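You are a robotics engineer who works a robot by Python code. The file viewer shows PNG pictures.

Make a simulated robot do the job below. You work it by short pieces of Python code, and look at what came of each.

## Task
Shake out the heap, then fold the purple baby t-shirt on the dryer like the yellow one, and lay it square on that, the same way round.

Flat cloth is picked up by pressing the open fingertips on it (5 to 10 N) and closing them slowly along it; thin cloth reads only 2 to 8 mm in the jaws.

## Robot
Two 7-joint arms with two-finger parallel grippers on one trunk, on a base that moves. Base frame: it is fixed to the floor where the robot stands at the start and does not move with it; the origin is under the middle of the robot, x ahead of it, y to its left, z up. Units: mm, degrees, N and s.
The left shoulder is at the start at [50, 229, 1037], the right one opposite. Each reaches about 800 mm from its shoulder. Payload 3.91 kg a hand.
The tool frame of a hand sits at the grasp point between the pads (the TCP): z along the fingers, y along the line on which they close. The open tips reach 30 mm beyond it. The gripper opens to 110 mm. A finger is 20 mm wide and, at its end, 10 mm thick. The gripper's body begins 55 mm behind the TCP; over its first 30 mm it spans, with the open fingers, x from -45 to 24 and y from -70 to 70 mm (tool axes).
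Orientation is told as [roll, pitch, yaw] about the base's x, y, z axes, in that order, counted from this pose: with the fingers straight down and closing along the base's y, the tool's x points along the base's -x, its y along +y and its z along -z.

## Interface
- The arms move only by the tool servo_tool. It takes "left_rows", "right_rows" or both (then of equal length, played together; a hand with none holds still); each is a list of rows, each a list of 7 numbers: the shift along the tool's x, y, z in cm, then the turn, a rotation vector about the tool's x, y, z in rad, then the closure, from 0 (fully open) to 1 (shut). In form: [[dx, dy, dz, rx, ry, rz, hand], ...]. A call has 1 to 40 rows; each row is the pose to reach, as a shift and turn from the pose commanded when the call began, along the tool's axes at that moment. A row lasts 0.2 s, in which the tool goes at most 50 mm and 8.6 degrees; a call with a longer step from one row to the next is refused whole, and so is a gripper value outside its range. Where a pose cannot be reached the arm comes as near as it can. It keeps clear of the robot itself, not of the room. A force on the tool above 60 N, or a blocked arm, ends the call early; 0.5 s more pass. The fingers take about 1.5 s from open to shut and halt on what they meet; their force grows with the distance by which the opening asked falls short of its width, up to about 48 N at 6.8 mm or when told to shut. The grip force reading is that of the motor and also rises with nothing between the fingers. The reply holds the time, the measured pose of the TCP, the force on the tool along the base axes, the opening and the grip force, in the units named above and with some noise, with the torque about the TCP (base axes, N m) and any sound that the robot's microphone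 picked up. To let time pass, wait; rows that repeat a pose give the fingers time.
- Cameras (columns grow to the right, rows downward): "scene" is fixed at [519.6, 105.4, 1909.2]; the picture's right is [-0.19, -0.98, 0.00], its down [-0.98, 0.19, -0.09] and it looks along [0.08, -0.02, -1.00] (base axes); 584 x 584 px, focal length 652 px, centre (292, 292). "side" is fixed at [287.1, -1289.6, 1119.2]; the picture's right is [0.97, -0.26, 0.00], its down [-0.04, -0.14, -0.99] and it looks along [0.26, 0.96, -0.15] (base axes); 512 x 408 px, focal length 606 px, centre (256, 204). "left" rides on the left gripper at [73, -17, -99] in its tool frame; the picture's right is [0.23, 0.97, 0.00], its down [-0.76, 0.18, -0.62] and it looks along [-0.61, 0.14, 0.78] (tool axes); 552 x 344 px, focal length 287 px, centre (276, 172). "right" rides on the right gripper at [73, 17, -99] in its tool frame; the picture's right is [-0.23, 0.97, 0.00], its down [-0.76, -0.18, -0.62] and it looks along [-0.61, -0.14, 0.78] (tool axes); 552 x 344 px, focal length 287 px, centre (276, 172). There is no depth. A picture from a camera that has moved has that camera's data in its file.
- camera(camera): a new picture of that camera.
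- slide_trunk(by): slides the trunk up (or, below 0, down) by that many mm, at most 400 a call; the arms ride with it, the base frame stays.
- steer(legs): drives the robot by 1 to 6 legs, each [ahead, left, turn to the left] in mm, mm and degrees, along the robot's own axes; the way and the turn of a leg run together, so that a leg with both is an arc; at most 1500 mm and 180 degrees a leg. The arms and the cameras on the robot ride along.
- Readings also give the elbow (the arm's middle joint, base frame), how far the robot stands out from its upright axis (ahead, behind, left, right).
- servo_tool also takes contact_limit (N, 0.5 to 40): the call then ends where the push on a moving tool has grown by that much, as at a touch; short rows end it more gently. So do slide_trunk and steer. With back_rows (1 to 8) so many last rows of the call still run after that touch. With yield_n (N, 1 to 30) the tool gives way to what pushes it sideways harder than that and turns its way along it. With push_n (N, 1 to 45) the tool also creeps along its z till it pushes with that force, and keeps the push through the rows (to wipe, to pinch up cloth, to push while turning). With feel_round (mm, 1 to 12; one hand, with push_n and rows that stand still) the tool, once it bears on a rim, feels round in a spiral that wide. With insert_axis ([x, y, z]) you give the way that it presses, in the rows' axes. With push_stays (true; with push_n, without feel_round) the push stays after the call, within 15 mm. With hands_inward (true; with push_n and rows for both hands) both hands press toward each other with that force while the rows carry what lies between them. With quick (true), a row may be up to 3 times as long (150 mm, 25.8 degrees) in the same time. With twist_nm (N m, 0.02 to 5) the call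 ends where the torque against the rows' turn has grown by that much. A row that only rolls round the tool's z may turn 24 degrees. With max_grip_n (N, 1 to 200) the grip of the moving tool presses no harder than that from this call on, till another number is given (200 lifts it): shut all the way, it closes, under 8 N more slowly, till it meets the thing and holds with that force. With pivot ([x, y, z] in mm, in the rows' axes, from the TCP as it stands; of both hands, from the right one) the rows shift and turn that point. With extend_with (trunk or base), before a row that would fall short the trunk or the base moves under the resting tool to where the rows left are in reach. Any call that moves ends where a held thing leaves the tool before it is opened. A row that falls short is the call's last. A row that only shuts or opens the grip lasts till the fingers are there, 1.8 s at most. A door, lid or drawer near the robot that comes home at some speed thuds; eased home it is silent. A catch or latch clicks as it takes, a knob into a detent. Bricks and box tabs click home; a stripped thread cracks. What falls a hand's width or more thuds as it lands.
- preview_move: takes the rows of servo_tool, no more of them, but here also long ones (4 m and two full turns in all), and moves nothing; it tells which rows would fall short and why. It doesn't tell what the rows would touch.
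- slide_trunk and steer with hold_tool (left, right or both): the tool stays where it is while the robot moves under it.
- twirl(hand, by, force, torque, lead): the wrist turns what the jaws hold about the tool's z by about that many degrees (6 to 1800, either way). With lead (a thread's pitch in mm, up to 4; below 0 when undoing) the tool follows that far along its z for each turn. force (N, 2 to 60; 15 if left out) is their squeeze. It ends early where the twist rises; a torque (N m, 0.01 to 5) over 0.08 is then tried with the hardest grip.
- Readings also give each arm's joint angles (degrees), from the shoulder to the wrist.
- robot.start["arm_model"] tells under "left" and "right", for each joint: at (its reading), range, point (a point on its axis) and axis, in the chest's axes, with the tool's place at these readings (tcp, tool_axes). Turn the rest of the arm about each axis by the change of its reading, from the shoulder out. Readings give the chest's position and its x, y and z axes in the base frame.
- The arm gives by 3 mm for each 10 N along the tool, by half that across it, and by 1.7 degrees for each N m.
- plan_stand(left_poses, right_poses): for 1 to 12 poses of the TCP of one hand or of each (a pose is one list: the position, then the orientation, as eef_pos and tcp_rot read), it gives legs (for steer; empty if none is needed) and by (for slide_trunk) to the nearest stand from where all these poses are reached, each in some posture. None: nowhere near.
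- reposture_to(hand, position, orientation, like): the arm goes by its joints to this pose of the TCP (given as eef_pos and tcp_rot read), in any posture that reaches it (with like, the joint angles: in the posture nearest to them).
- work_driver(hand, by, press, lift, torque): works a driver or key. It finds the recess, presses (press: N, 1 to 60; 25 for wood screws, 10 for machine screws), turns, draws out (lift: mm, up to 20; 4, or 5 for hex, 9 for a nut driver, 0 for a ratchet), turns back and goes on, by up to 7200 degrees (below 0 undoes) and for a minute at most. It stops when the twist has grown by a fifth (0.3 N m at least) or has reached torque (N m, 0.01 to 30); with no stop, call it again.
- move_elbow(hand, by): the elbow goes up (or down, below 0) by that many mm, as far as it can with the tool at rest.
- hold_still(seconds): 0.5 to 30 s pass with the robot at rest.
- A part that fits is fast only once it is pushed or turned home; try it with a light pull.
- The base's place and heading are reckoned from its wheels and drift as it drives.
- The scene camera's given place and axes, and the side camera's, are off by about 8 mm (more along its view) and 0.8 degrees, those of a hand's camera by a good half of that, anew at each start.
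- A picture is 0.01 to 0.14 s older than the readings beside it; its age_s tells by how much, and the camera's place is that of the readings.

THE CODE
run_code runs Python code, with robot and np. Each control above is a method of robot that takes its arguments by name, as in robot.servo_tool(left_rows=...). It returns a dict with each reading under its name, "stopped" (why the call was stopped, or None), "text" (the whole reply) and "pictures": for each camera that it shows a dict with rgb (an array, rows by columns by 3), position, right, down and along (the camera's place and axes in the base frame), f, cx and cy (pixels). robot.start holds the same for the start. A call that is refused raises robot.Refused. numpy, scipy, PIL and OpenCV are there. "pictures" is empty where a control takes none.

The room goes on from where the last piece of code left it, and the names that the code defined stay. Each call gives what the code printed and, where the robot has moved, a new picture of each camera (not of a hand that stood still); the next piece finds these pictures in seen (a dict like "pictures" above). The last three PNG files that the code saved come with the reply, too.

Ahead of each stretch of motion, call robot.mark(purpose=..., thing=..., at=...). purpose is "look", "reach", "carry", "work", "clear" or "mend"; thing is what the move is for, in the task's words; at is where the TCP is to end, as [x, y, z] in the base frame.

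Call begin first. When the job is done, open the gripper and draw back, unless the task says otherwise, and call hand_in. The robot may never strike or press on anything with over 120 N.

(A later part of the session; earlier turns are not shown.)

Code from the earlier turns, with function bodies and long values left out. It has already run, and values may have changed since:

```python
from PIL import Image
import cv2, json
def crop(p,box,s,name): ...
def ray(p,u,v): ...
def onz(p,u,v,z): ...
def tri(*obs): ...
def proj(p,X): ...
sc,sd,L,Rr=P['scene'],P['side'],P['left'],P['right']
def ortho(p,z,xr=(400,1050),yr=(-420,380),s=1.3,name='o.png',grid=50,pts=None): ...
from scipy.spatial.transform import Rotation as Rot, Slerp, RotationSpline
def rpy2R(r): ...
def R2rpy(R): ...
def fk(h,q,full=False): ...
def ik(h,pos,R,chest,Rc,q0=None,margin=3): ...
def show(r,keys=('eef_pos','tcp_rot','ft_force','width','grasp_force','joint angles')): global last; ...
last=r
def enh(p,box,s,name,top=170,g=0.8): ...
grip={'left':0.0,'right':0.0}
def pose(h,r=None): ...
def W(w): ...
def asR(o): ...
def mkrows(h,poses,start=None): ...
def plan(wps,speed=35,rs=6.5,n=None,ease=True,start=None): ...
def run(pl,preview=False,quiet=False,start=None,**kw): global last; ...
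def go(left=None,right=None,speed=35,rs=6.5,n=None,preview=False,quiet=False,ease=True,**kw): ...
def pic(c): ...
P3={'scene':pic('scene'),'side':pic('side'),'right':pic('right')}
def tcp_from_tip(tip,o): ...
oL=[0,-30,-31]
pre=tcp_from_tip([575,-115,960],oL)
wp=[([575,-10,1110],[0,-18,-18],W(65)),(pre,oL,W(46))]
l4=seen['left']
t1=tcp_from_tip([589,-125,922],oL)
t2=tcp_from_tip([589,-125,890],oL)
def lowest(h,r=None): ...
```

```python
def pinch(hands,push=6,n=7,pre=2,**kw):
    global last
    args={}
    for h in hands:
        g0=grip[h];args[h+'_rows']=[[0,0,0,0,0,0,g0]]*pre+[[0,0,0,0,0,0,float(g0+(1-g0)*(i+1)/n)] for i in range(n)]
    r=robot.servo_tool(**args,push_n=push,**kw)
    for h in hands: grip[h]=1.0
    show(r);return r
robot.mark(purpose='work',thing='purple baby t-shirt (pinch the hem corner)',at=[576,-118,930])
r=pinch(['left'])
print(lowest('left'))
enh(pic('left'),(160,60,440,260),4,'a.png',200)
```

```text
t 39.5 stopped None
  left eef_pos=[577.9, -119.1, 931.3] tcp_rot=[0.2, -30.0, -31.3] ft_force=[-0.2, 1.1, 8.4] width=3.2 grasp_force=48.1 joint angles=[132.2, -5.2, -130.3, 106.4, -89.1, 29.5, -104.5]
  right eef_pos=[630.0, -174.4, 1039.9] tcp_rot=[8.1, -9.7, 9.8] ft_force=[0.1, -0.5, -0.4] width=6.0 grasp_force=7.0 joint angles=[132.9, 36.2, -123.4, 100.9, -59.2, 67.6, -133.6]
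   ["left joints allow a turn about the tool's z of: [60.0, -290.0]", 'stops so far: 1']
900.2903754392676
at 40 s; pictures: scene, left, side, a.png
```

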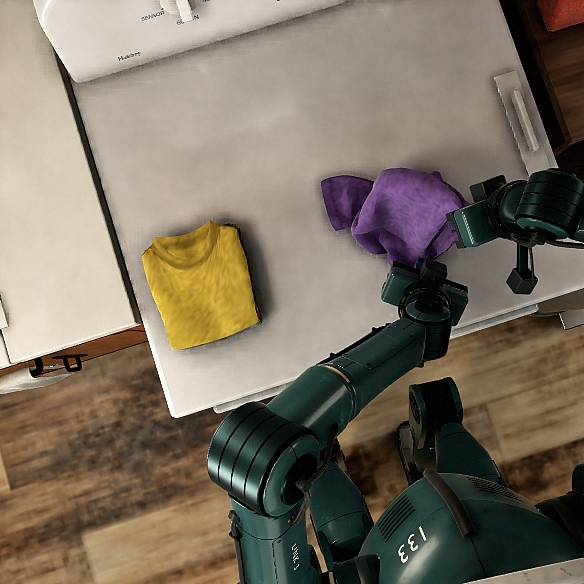

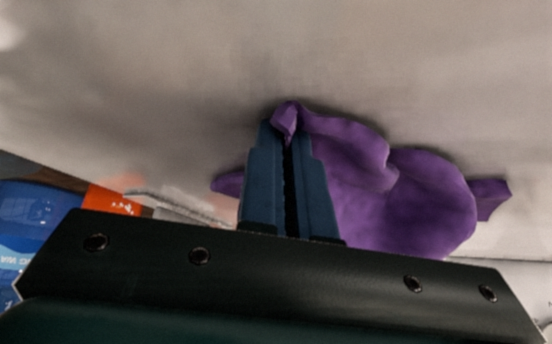

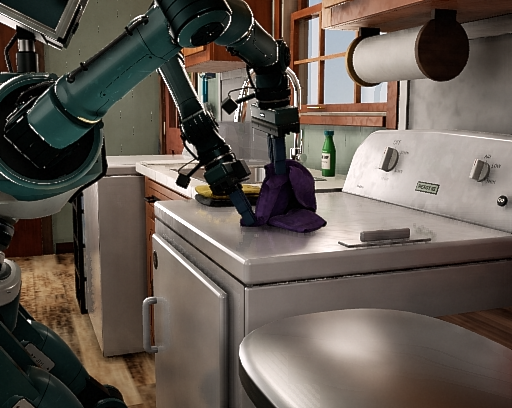

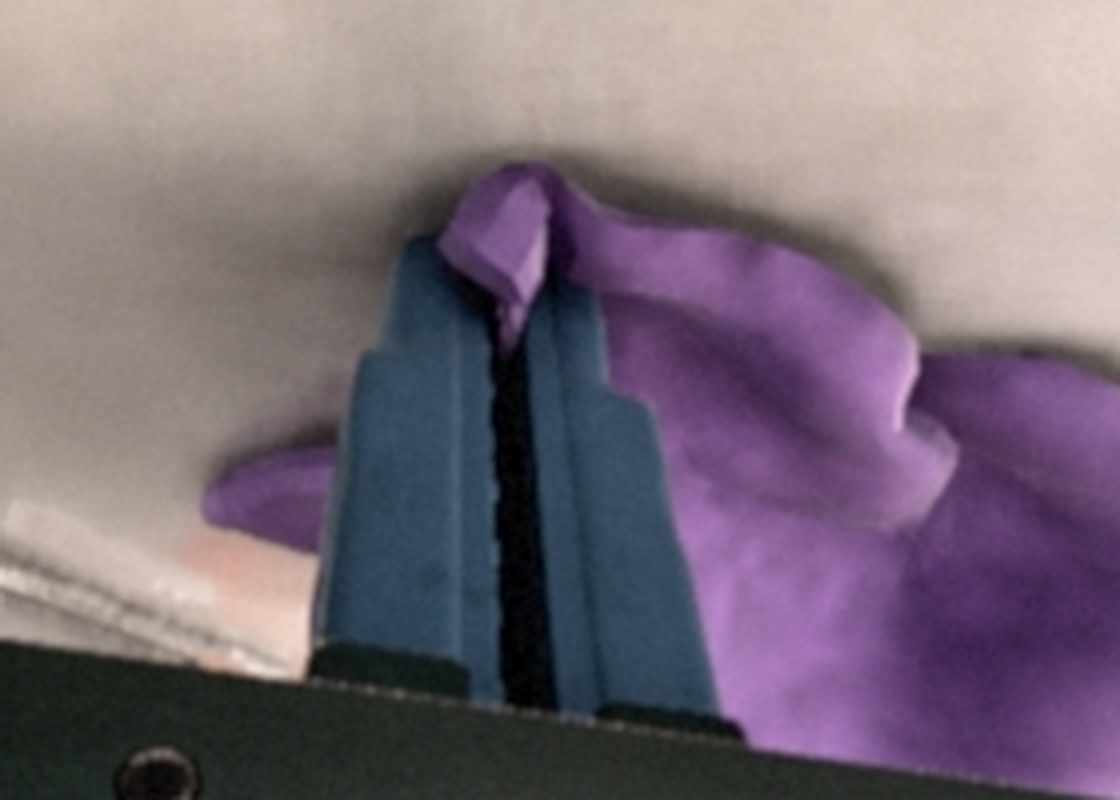

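```python
ANG=6.5;ca,sa=np.cos(np.radians(ANG)),np.sin(np.radians(ANG))
def D(u,v,z): return np.array([473+ca*u-sa*v,sa*u+ca*v,z],float)
def UV(p): return np.array([(p[0]-473)*ca+p[1]*sa,-(p[0]-473)*sa+p[1]*ca,p[2] if len(p)>2 else 0]).round(1)
def tip(h,r=None):
    p,R=pose(h,r);return p+25*R[:,2]
def T(tp,o): return np.array(tp,float)-25*asR(o)[:,2]
print(UV(tip('left')),UV(tip('right')))
oL2=[0,-40,-80];oR2=[30,0,6.5]
wl=[(T(D(100,-110,975),[0,-32,-42]),[0,-32,-42]),(T(D(100,-50,1100),[0,-36,-65]),[0,-36,-65]),(T(D(90,-30,1285),oL2),oL2)]
wr=[(T(D(130,-195,1040),[12,-8,9]),[12,-8,9]),(T(D(110,-195,1120),[20,-4,7]),[20,-4,7]),(T(D(90,-190,1285),oR2),oR2)]
go(left=wl,right=wr,preview=True,speed=30)
```

```text
[ 100.7 -137.8  909.6] [ 140.2 -187.3 1015.5]
16 rows: left hand would fall short: row 10, 11, 12, 13, 14, 15, 16 (row 10: joint 7 at its end (1 is at the shoulder); short by 22.0 mm and 2.0 degrees; another posture of the arm reaches the last pose; with extend_with the robot looks for a place from which the rows are in reach)
at 40 s; pictures: scene, side
```

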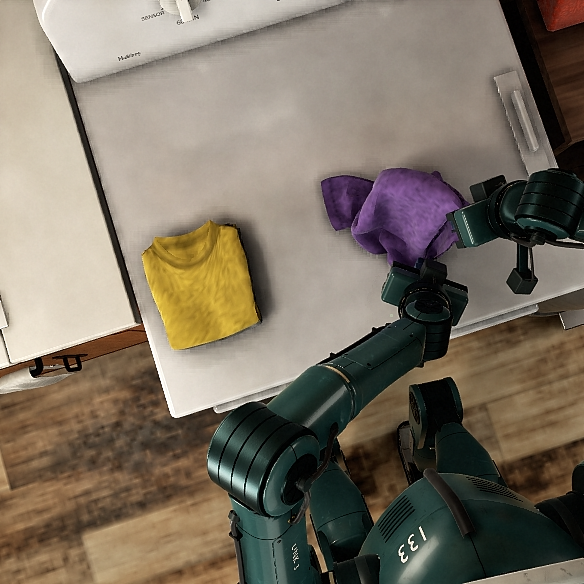

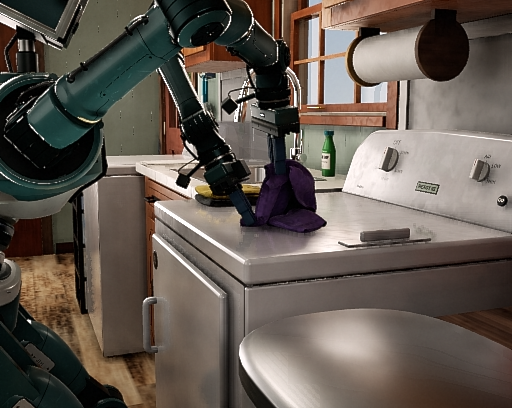

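```python
def chest(r=None):
    r=r or last;return np.array(r['chest position']),np.array(r['chest axes']).T
def qik(h,p,o,q0=None,dz=0):
    c,Rc=chest();q,e=ik(h,p,asR(o),c+[0,0,dz],Rc,q0 if q0 is not None else last[h+'_joint angles']);return q.round(),round(e,1)
for o in ([0,-40,-40],[0,-40,-50],[-20,-40,-30],[0,-55,-40]):
    print(o,qik('left',T(D(90,-30,1285),o),o))
print(qik('right',T(D(90,-190,1285),oR2),oR2))
oL2=[0,-45,-45]
wl=[(T(D(100,-110,975),[0,-32,-34]),[0,-32,-34]),(T(D(100,-50,1100),[0,-38,-40]),[0,-38,-40]),(T(D(90,-30,1285),oL2),oL2)]
go(left=wl,right=wr,preview=True,speed=30);
```

```text
[0, -40, -40] (array([ 147.,   29.,  -97.,   89.,  -54.,   73., -158.]), np.float64(0.0))
[0, -40, -50] (array([ 142.,   30.,  -92.,   87.,  -52.,   75., -169.]), np.float64(0.0))
[-20, -40, -30] (array([ 139.,   33.,  -91.,   87.,  -47.,   71., -158.]), np.float64(0.0))
[0, -55, -40] (array([ 149.,   37., -100.,  104.,  -62.,   55., -151.]), np.float64(0.0))
(array([ 143.,   34., -106.,   65.,  -30.,  102., -137.]), np.float64(0.0))
16 rows: every row is in reach
at 40 s; pictures: scene, side
```

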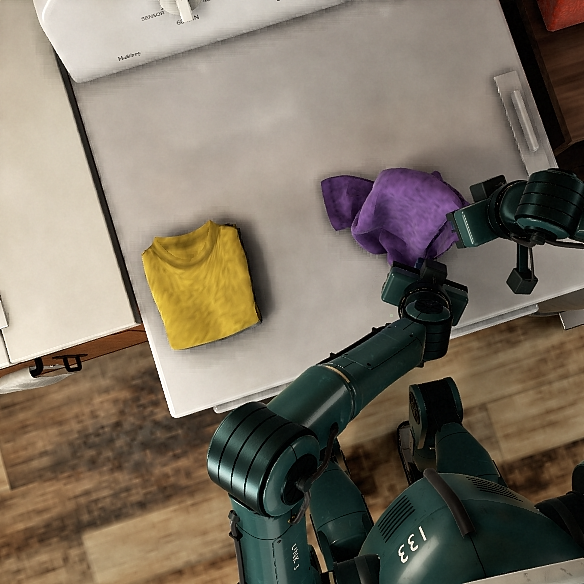

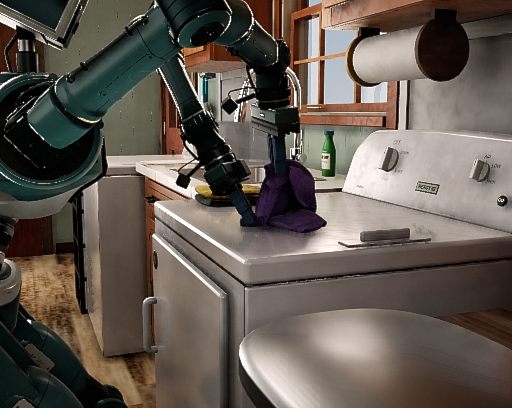

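```python
robot.mark(purpose='work',thing='purple baby t-shirt (lift and spread it by the hem)',at=list(wl[-1][0]))
r=go(left=wl,right=wr,speed=30)
enh(pic('side'),(150,0,350,240),4,'a.png',140,0.7)
```

```text
t 43.3 stopped None
  left eef_pos=[553.4, -8.6, 1298.3] tcp_rot=[-0.9, -44.9, -45.1] ft_force=[-0.2, -10.0, -1.1] width=3.2 grasp_force=47.7 joint angles=[146.3, 32.7, -97.9, 93.5, -51.9, 65.5, -163.5]
  right eef_pos=[584.9, -187.7, 1306.9] tcp_rot=[30.8, -0.2, 6.8] ft_force=[0.5, 9.6, 0.6] width=6.2 grasp_force=9.3 joint angles=[143.3, 33.7, -106.9, 65.6, -28.4, 101.0, -137.6]
   ["left joints allow a turn about the tool's z of: [10.0, -350.0]", "right joints allow a turn about the tool's z of: [330.0, -40.0]", 'stops so far: 1']
at 44 s; pictures: scene, right, left, side, a.png
```

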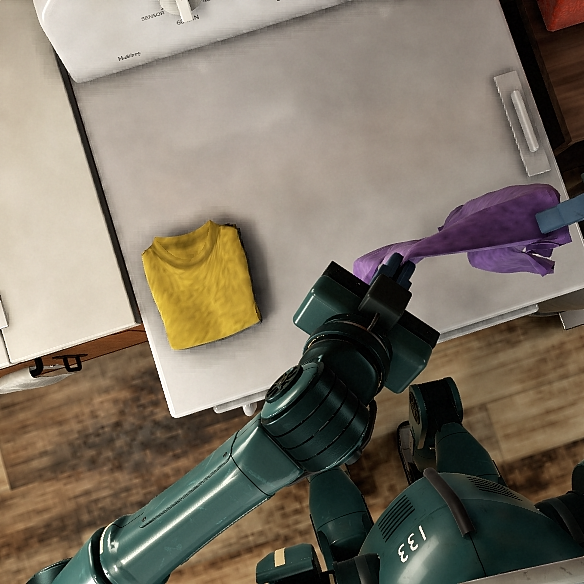

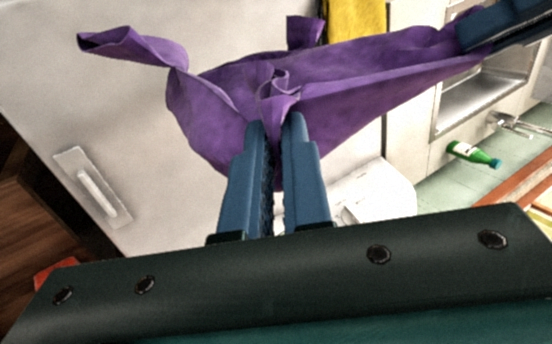

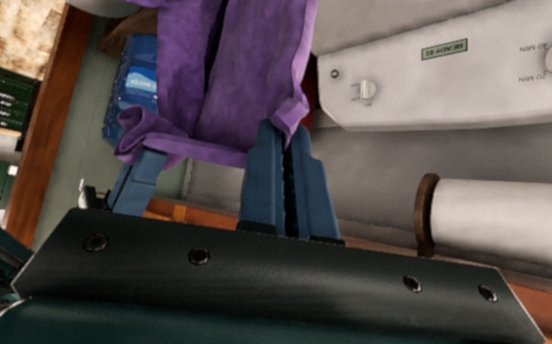

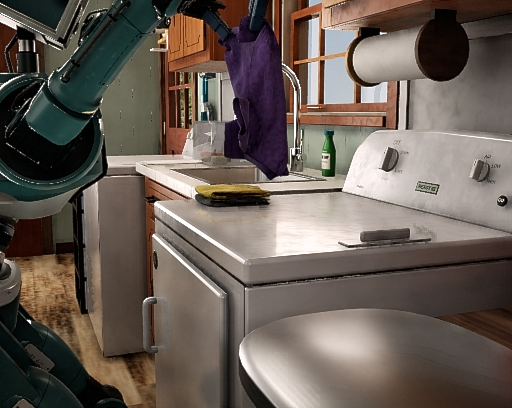

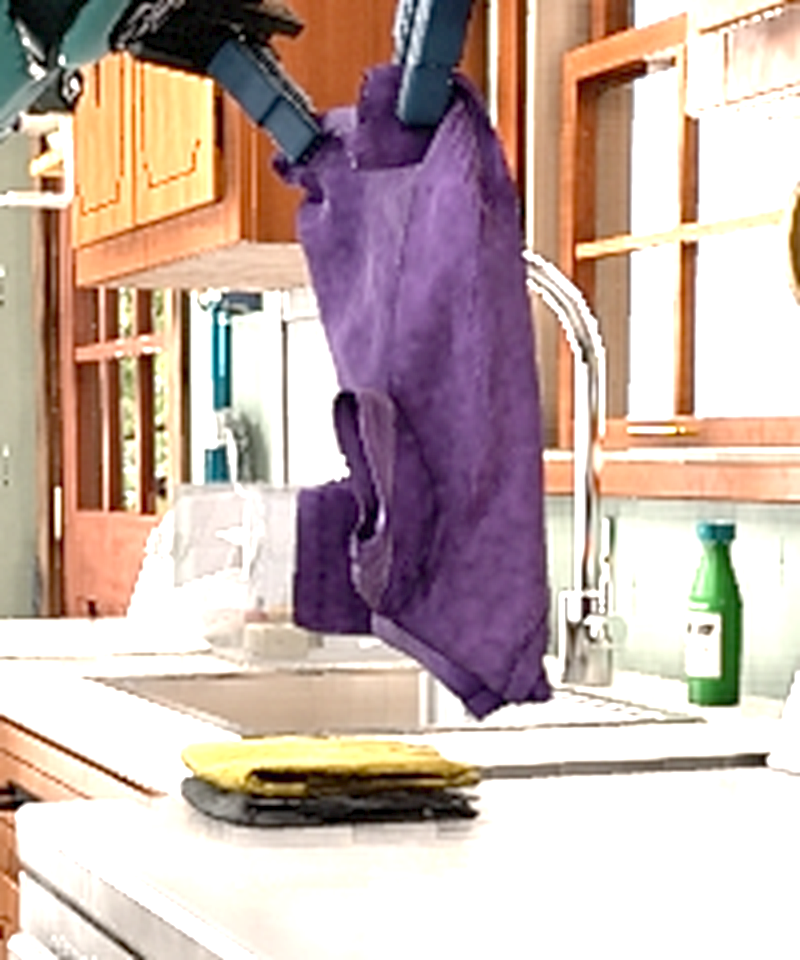

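```python
pl,Rl=pose('left');pr,Rr_=pose('right')
e=np.array([-sa,ca,0])
robot.mark(purpose='work',thing='purple baby t-shirt (ease the tension)',at=list(pl-3*e))
r=go(left=[(pl-2*e,None)],right=[(pr+2*e,None)],n=2)
P5={c:pic(c) for c in ('scene','side','left','right')}
enh(P5['right'],(50,0,552,240),2.2,'a.png',200)
enh(P5['left'],(80,0,360,230),3.6,'b.png',170)
enh(P5['scene'],(330,160,584,310),4.2,'c.png',170)
```

```text
t 44.2 stopped None
  left eef_pos=[553.8, -9.6, 1298.6] tcp_rot=[-0.7, -44.9, -45.2] ft_force=[-0.1, -8.3, -1.1] width=3.2 grasp_force=48.2 joint angles=[146.3, 32.5, -97.9, 93.3, -52.0, 65.5, -163.4]
  right eef_pos=[584.3, -186.7, 1307.2] tcp_rot=[30.8, -0.2, 6.8] ft_force=[0.6, 7.6, 0.7] width=6.2 grasp_force=8.6 joint angles=[143.4, 33.6, -106.8, 65.7, -28.4, 100.9, -137.5]
   ["left joints allow a turn about the tool's z of: [10.0, -350.0]", "right joints allow a turn about the tool's z of: [330.0, -40.0]", 'stops so far: 1']
at 45 s; pictures: scene, side, a.png, b.png, c.png
```

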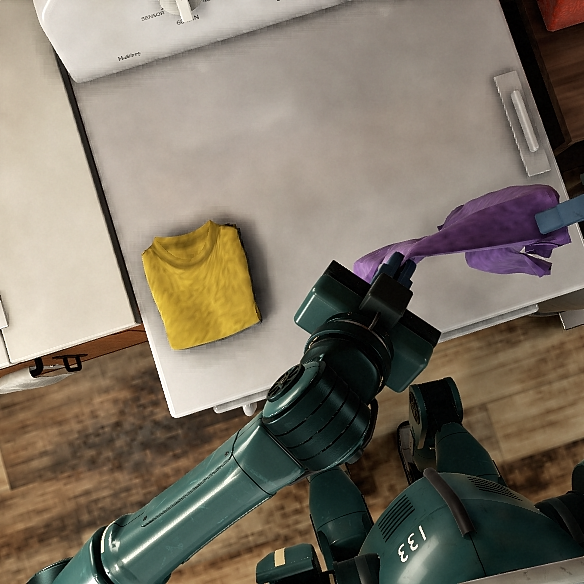

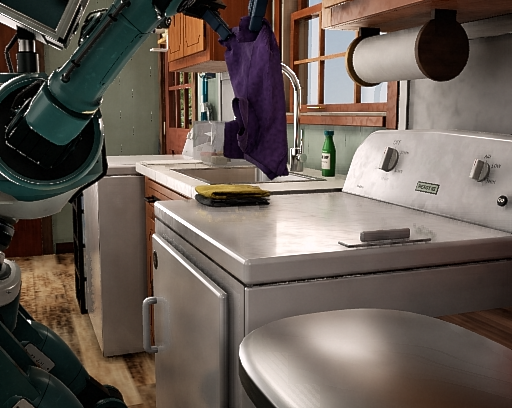

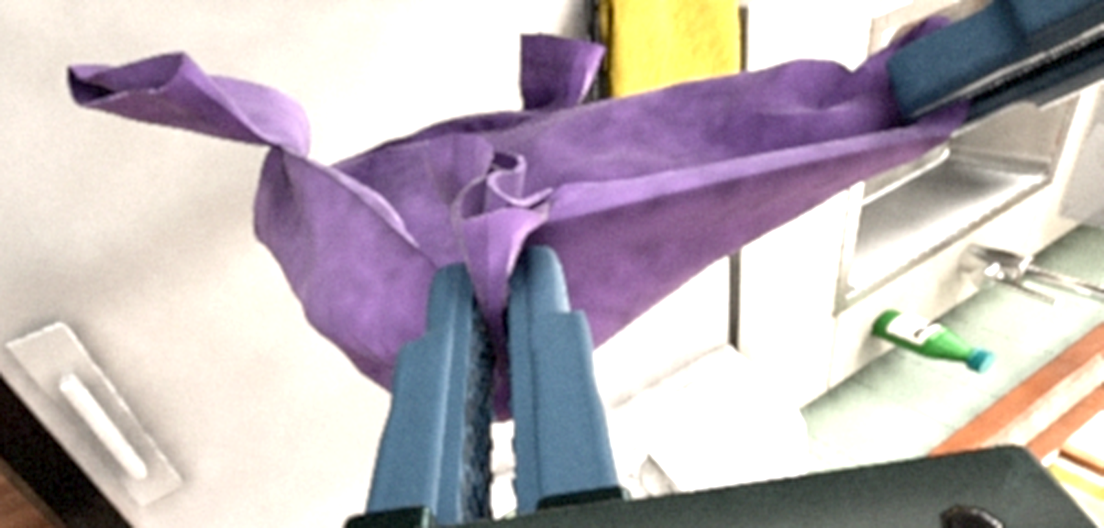

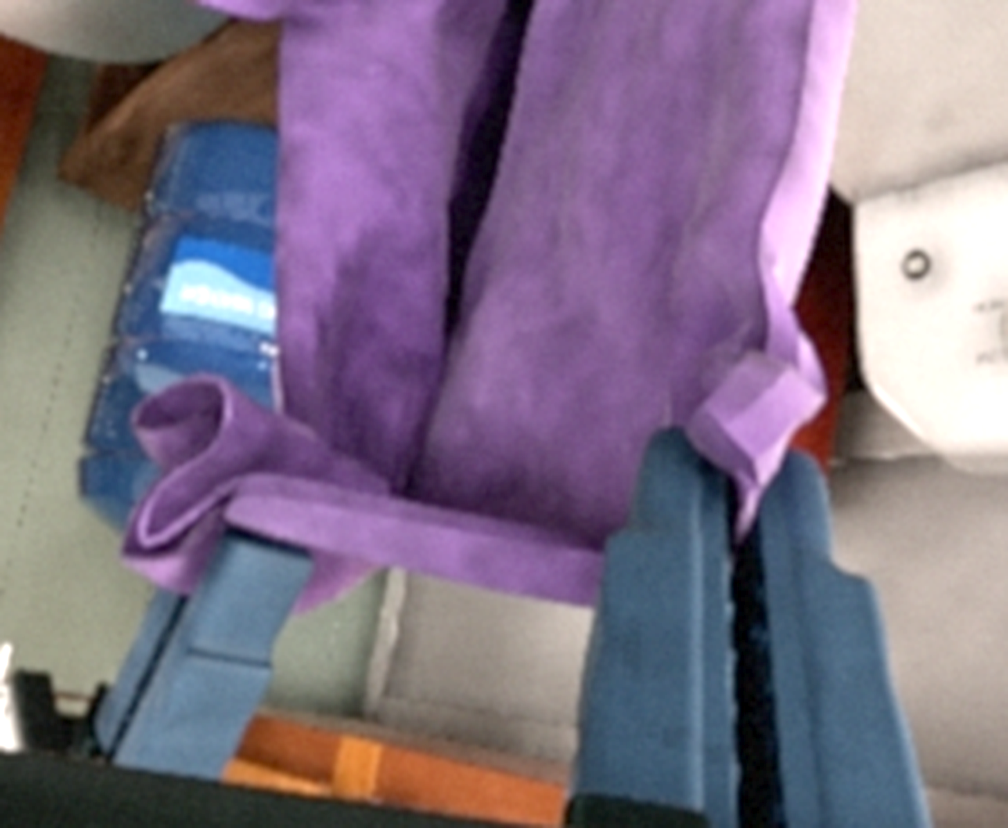

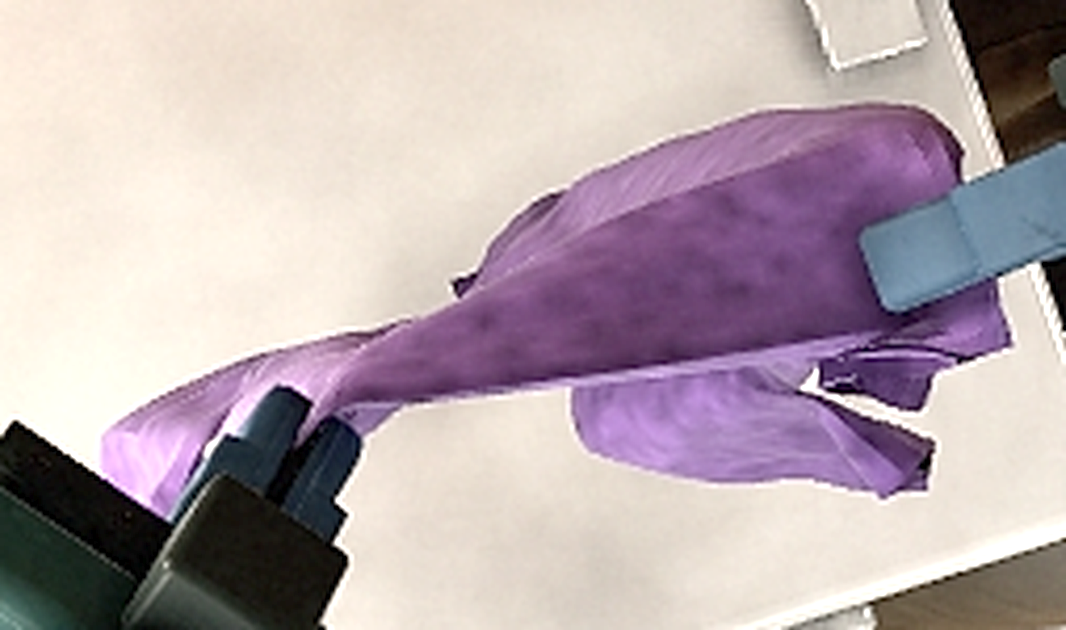

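```python
eu=np.array([ca,sa,0]);ev=np.array([-sa,ca,0]);ez=np.array([0,0,1.])
pl,Rl=pose('left');pr,Rr_=pose('right')
offs=[(0,8),(30,25),(-40,-40),(35,30),(-40,-40),(35,30),(-40,-40),(0,0),(0,0)]
PL={'left':[],'right':[]}
for i,(du,dz) in enumerate(offs):
    d=du*eu+dz*ez
    PL['left'].append((pl+d-5*ev,Rot.from_euler('z',5,degrees=True).as_matrix()@Rl,1.0))
    PL['right'].append((pr+d+4*ev,Rr_,1.0))
pv=run(PL,preview=True)
if 'every row' in pv['text']:
    robot.mark(purpose='work',thing='purple baby t-shirt (shake it out)',at=list(pl))
    r=run(PL,quick=True)
    enh(pic('side'),(190,0,320,200),5,'a.png',110,0.7)
```

```text
9 rows: every row is in reach
t 48.6 stopped None
  left eef_pos=[552.9, -14.1, 1299.6] tcp_rot=[-0.7, -44.9, -40.0] ft_force=[-0.4, -5.5, -1.1] width=3.2 grasp_force=48.0 joint angles=[145.7, 31.3, -95.7, 93.9, -57.2, 67.3, -155.3]
  right eef_pos=[582.5, -184.1, 1307.9] tcp_rot=[30.5, -0.2, 6.8] ft_force=[0.3, 5.0, 0.2] width=6.0 grasp_force=7.4 joint angles=[143.8, 33.0, -107.6, 65.6, -27.9, 100.8, -137.5]
   ["left joints allow a turn about the tool's z of: [20.0, -340.0]", "right joints allow a turn about the tool's z of: [330.0, -40.0]", 'stops so far: 1']
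at 49 s; pictures: scene, right, left, side, a.png
```

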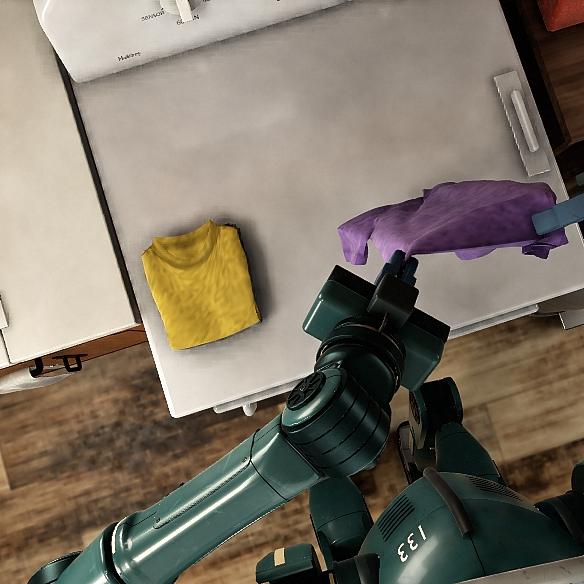

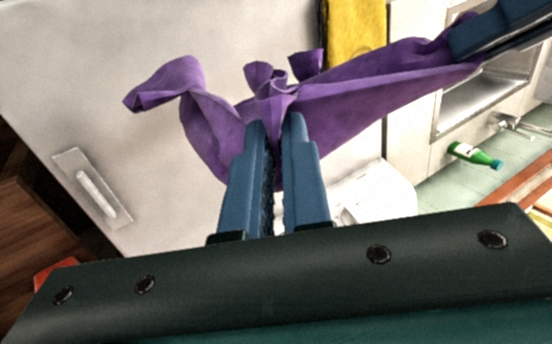

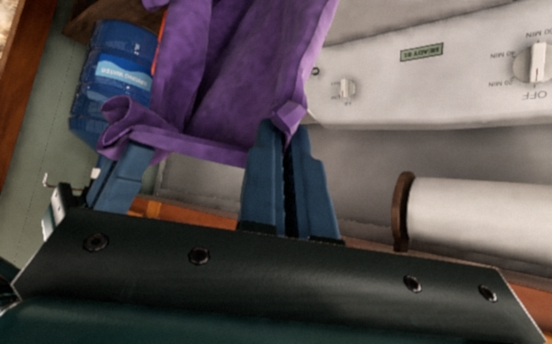

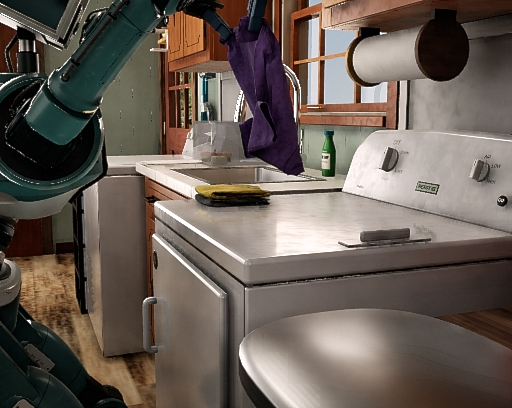

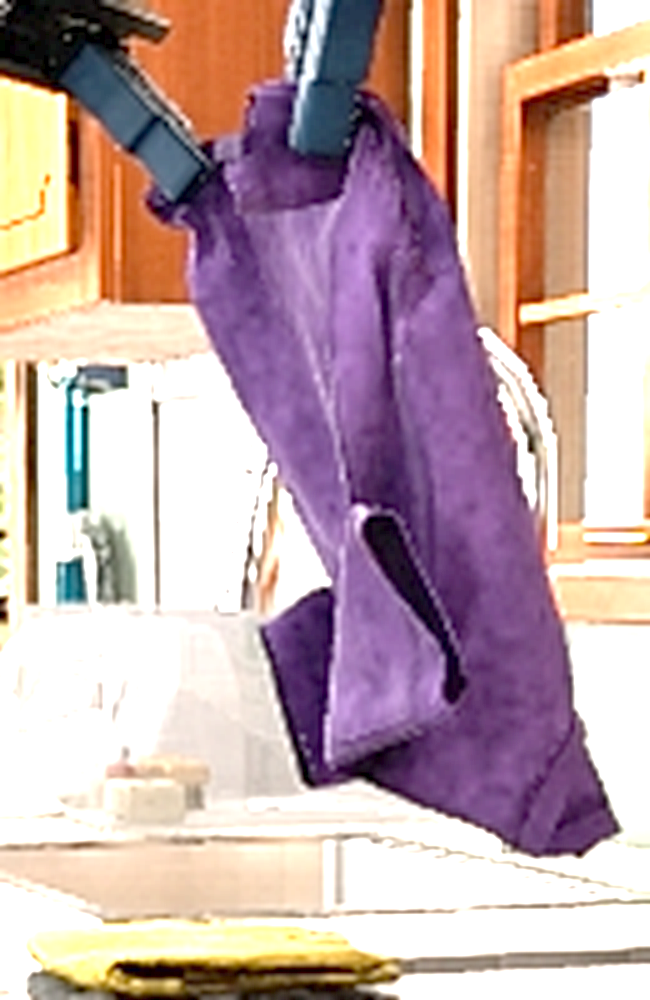

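```python
print(UV(tip('left')),UV(tip('right')))
path=[(-25,1225),(15,1120),(170,1010),(280,945),(325,922)]
oLs=[[0,-40,-40],[0,-35,-40],[0,-35,-40],[0,-38,-40],[0,-38,-40]]
oRs=[[28,0,6.5],[26,0,6.5],[22,-5,6.5],[18,-14,6.5],[15,-20,6.5]]
wl=[(T(D(u,-24,z),o),o) for (u,z),o in zip(path,oLs)]
wr=[(T(D(u,-168,z),o),o) for (u,z),o in zip(path,oRs)]
pv=go(left=wl,right=wr,preview=True,speed=28)
if 'every row' in pv['text']:
    robot.mark(purpose='carry',thing='purple baby t-shirt (lay it out flat)',at=list(wl[-1][0]))
    r=go(left=wl,right=wr,speed=28)
    ortho(pic('scene'),900,xr=(430,900),yr=(-380,200),s=1.8,name='a.png')
```

```text
[  89.7  -36.1 1281.9] [  88.  -182.6 1286.4]
27 rows: left hand would fall short: row 25, 26, 27 (row 25: joint 7 at its end (1 is at the shoulder); short by 7.0 mm and 0.0 degrees; another posture of the arm reaches the last pose; with extend_with the robot looks for a place from which the rows are in reach)
at 53 s; pictures: scene, side
```

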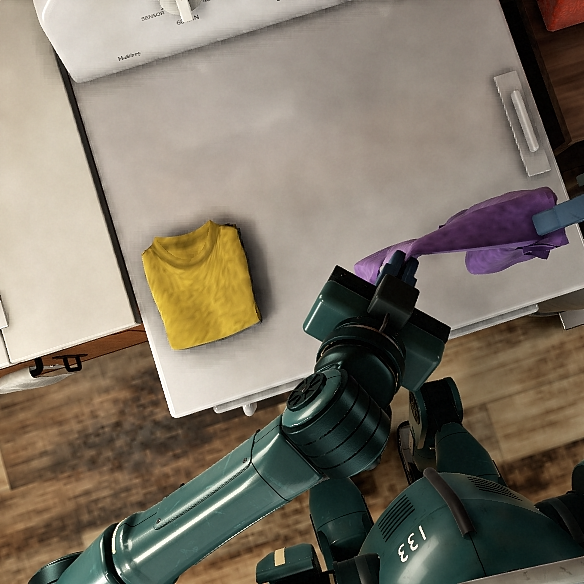

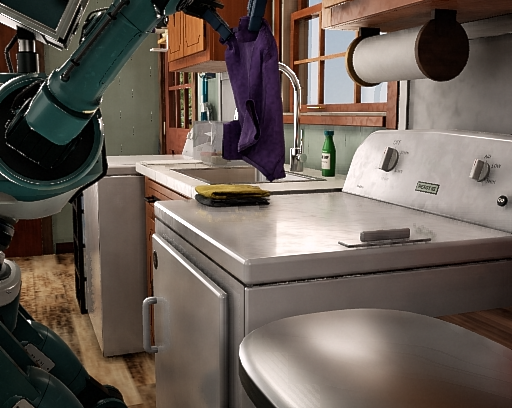

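```python
oLs=[[0,-40,-38],[0,-35,-36],[0,-35,-33],[0,-36,-29],[0,-36,-26]]
wl=[(T(D(u,-24,z),o),o) for (u,z),o in zip(path,oLs)]
pv=go(left=wl,right=wr,preview=True,speed=28)
if 'every row' in pv['text']:
    robot.mark(purpose='carry',thing='purple baby t-shirt (lay it out flat)',at=list(wl[-1][0]))
    r=go(left=wl,right=wr,speed=28)
    ortho(pic('scene'),900,xr=(430,900),yr=(-380,200),s=1.8,name='a.png')
```

```text
27 rows: every row is in reach
t 59.8 stopped None
  left eef_pos=[787.8, 20.4, 943.3] tcp_rot=[-0.1, -36.2, -26.3] ft_force=[-0.7, -6.8, -1.1] width=3.2 grasp_force=48.1 joint angles=[104.9, 16.4, -115.8, 70.9, -84.3, 41.3, -154.1]
  right eef_pos=[809.5, -139.5, 945.1] tcp_rot=[15.2, -19.8, 6.4] ft_force=[0.6, 6.3, 1.7] width=6.2 grasp_force=7.8 joint angles=[106.0, 20.8, -118.9, 59.9, -61.2, 54.0, -153.1]
   ["left joints allow a turn about the tool's z of: [20.0, -340.0]", "right joints allow a turn about the tool's z of: [330.0, -20.0]", 'stops so far: 1']
at 60 s; pictures: scene, right, left, side, a.png
```

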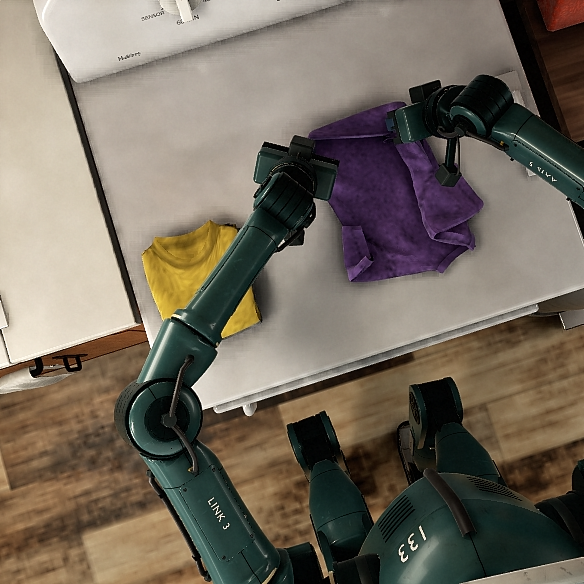

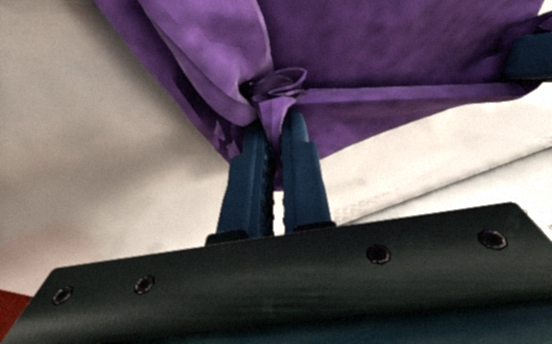

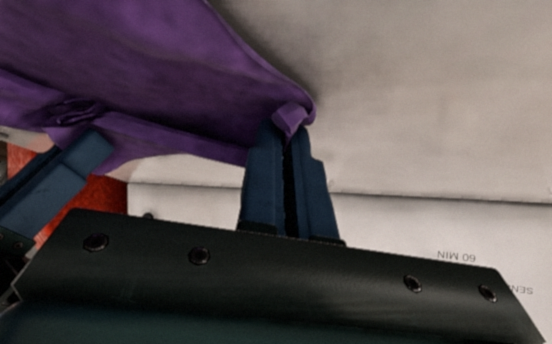

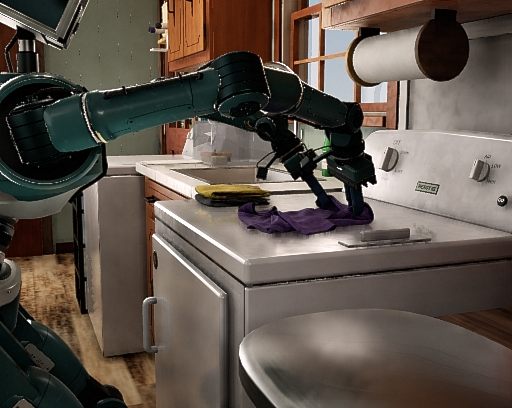

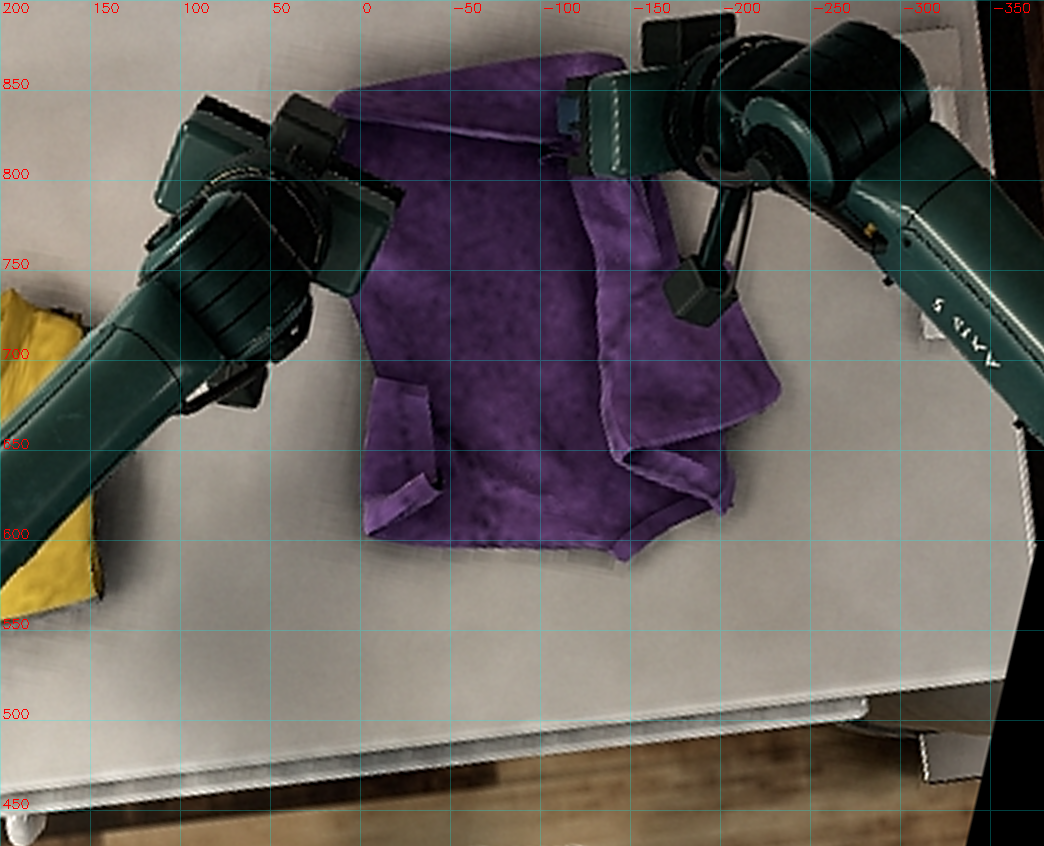

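```python
pl,Rl=pose('left');pr,Rr_=pose('right')
robot.mark(purpose='clear',thing='purple baby t-shirt',at=list(D(150,70,1040)))
r=go(left=[(pl-4*ev+5*eu,None,W(40))],right=[(pr+4*ev+5*eu+4*ez,None,W(40))],n=3,ease=False,quiet=True)
pl,Rl=pose('left');pr,Rr_=pose('right')
wl=[(pl+55*ez+5*eu,None,W(45)),(D(170,70,1050),[-15,-10,0],W(50))]
wr=[(pr+55*ez+5*eu,None,W(45)),(D(190,-300,1050),[15,-10,6],W(50))]
r=go(left=wl,right=wr,speed=30)
def uvmap(p,z=902,ur=(-30,450),vr=(-400,200),s=1.8,name='a.png',grid=50,pts=None,top=190):
    Wd=int((vr[1]-vr[0])*s);H=int((ur[1]-ur[0])*s)
    vs=vr[1]-np.arange(Wd)/s; us=ur[1]-np.arange(H)/s
    U,V=np.meshgrid(us,vs,indexing='ij')
    r=np.stack([473+ca*U-sa*V,sa*U+ca*V,np.full_like(U,z)],-1)-p['position']
    d=r@p['along']; u=p['cx']+p['f']*(r@p['right'])/d; v=p['cy']+p['f']*(r@p['down'])/d
    u[d<=0]=-10
    im=cv2.remap(p['rgb'],(u-0.5).astype('f4'),(v-0.5).astype('f4'),cv2.INTER_CUBIC)
    im=((im/top).clip(0,1)**0.8*255).astype('u1')
    if grid:
        ov=im.copy()
        for x in range(int(np.ceil(ur[0]/grid)*grid),ur[1]+1,grid):
            r_=int((ur[1]-x)*s);cv2.line(ov,(0,r_),(Wd,r_),(0,200,200),1)
            for I in (im,ov): cv2.putText(I,str(x),(2,r_-2),0,0.45,(255,0,0),1)
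        for y in range(int(np.ceil(vr[0]/grid)*grid),vr[1]+1,grid):
            c=int((vr[1]-y)*s);cv2.line(ov,(c,0),(c,H),(0,200,200),1)
            for I in (im,ov): cv2.putText(I,str(y),(c+2,12),0,0.45,(255,0,0),1)
        im=cv2.addWeighted(im,0.7,ov,0.3,0)
    for q in (pts or []): cv2.circle(im,(int((vr[1]-q[1])*s),int((ur[1]-q[0])*s)),4,(0,255,0),-1)
    if name: Image.fromarray(im).save(name)
    return im
uvmap(pic('scene'));
```

```text
t 63.8 stopped None
  left eef_pos=[633.6, 88.6, 1051.0] tcp_rot=[-14.7, -10.1, 0.0] ft_force=[0.4, 0.1, -0.2] width=48.8 grasp_force=0.2 joint angles=[122.6, 35.6, -110.8, 93.4, -61.3, 70.6, -134.0]
  right eef_pos=[695.4, -276.7, 1049.0] tcp_rot=[14.9, -10.3, 6.1] ft_force=[0.1, -0.3, 0.0] width=48.0 grasp_force=0.1 joint angles=[126.5, 47.3, -120.3, 85.6, -58.1, 74.0, -152.1]
   ["left joints allow a turn about the tool's z of: [40.0, -320.0]", "right joints allow a turn about the tool's z of: [330.0, -20.0]", 'stops so far: 1']
at 64 s; pictures: scene, right, left, side, a.png
```

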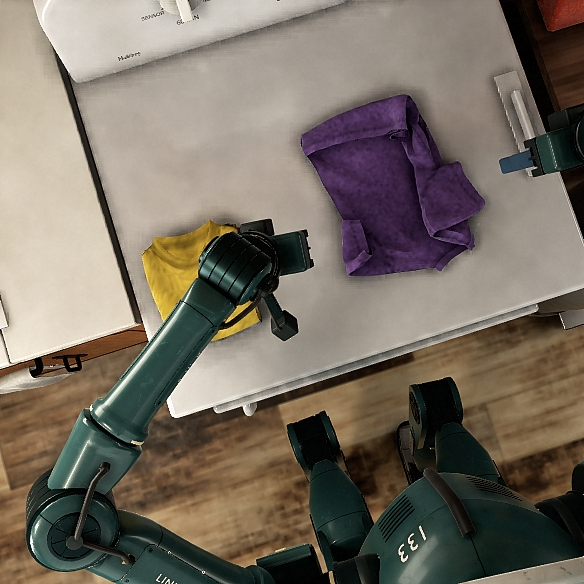

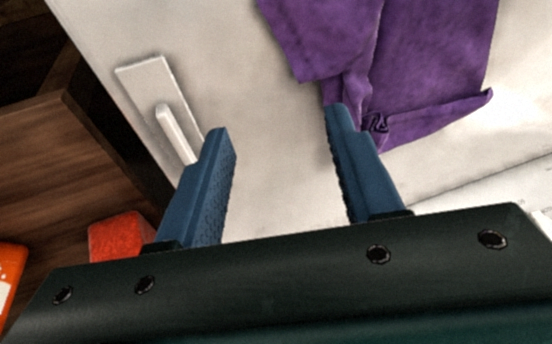

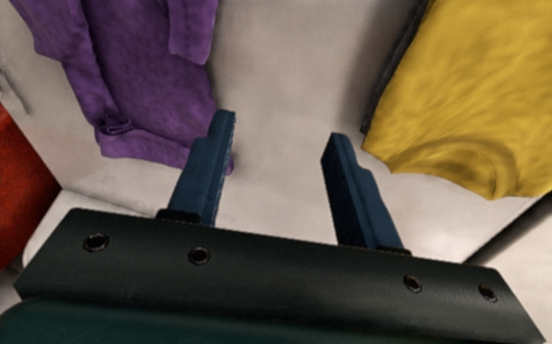

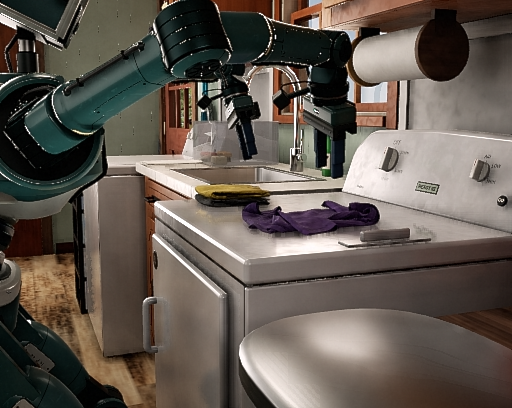

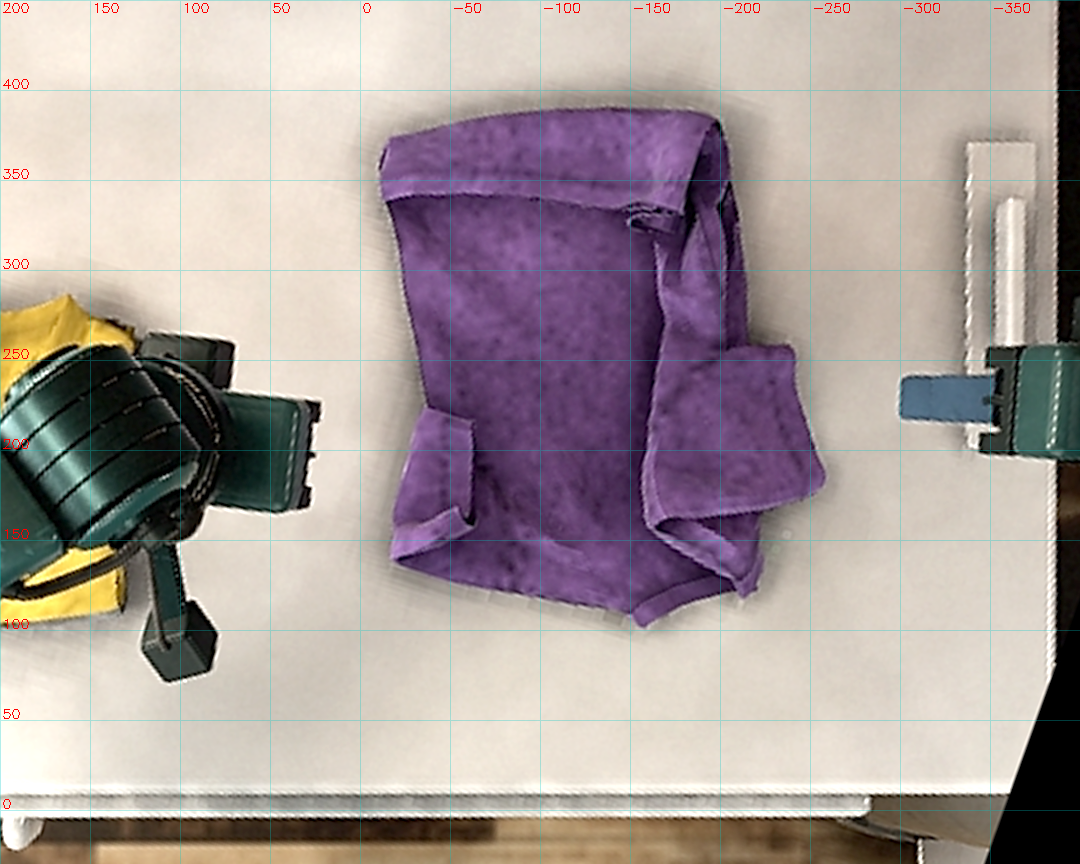

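```python
P6={c:pic(c) for c in ('scene','side','left','right')}
enh(P6['side'],(230,185,390,245),6.5,'a.png',110,0.7)
enh(P6['scene'],(325,150,500,290),6,'b.png',150)
enh(P6['left'],(0,0,260,190),4,'c.png',150)
```

```text
at 64 s; pictures: a.png, b.png, c.png
```

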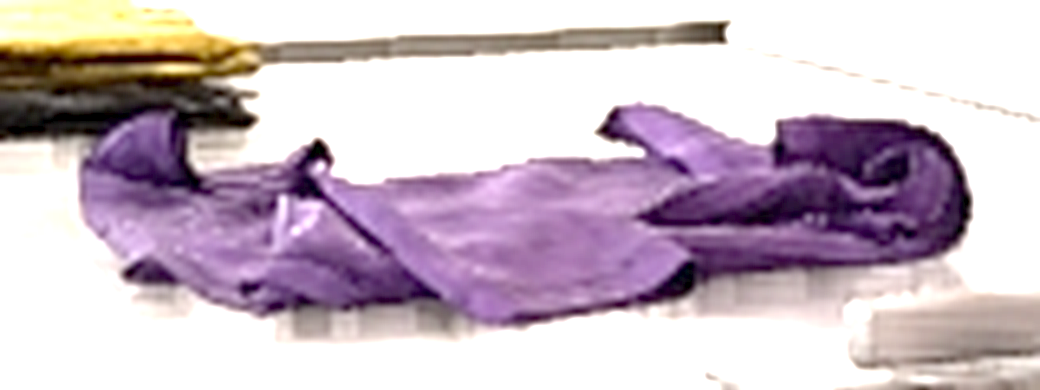

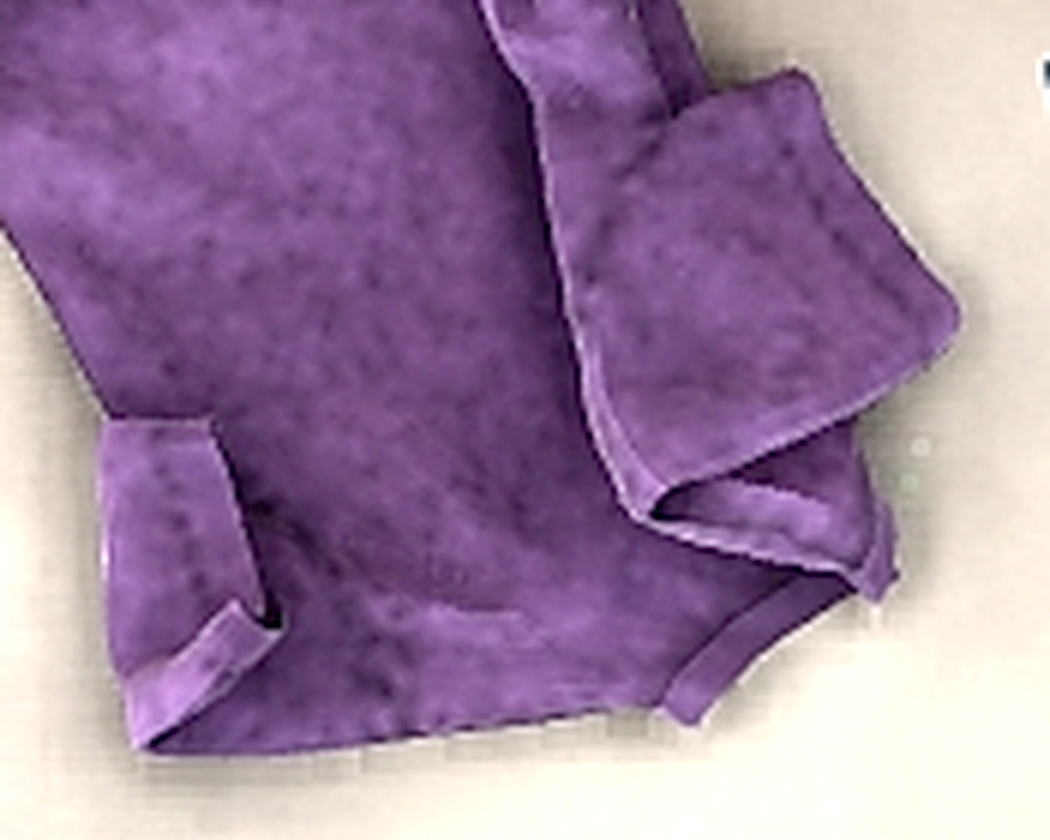

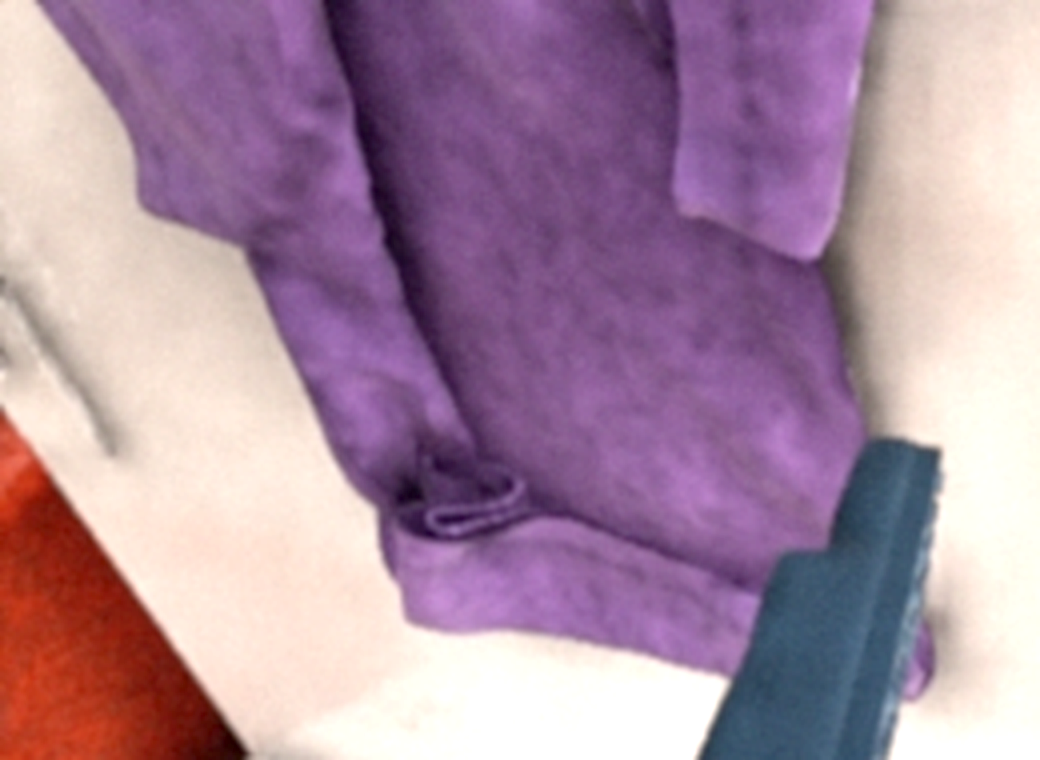

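```python
OFF=np.array([-7.,-7,0])
def sc_uv(px,py,z): return UV(onz(sc,px,py,z))+OFF
print(UV(tri((sc,364.5,250.5),(sd,256.5,202-2.3))[0]),UV(tri((sc,349,275),(sd,243,210-2.3))[0]))
print(sc_uv(364.5,250.5,935),sc_uv(371.5,254,925),sc_uv(349,275,915),sc_uv(485,203,900))
oLg=[0,-15,-35];oRg=[0,15,-74]
wl=[(T(D(140,-45,985),oLg),oLg,W(36))]
wr=[(T(D(181,-246,960),oRg),oRg,W(44))]
pv=go(left=wl,right=wr,preview=True)
if 'every row' in pv['text']:
    robot.mark(purpose='reach',thing='purple baby t-shirt (both sleeve ends)',at=list(T(D(145,-47,920),oLg)))
    r=go(left=wl,right=wr,rs=7.5)
```

```text
[157.3 -46.  936.4] [133.7 -16.  915.2]
[157.4 -55.9 935. ] [150.1 -65.9 925. ] [130.6 -24.4 915. ] [ 175.7 -265.3  900. ]
16 rows: every row is in reach
t 67.1 stopped None
  left eef_pos=[611.6, -25.7, 1009.4] tcp_rot=[-0.2, -14.8, -34.9] ft_force=[0.0, 0.1, 0.0] width=36.8 grasp_force=0.1 joint angles=[119.4, 18.4, -109.0, 95.9, -70.7, 66.6, -147.1]
  right eef_pos=[682.5, -229.8, 984.4] tcp_rot=[-0.3, 15.3, -74.1] ft_force=[0.1, 0.0, -0.2] width=45.2 grasp_force=0.1 joint angles=[119.8, 37.6, -124.9, 81.3, -49.5, 74.1, -70.5]
   ["left joints allow a turn about the tool's z of: [20.0, -350.0]", "right joints allow a turn about the tool's z of: [250.0, -110.0]", 'stops so far: 1']
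at 67 s; pictures: scene, right, left, side
```

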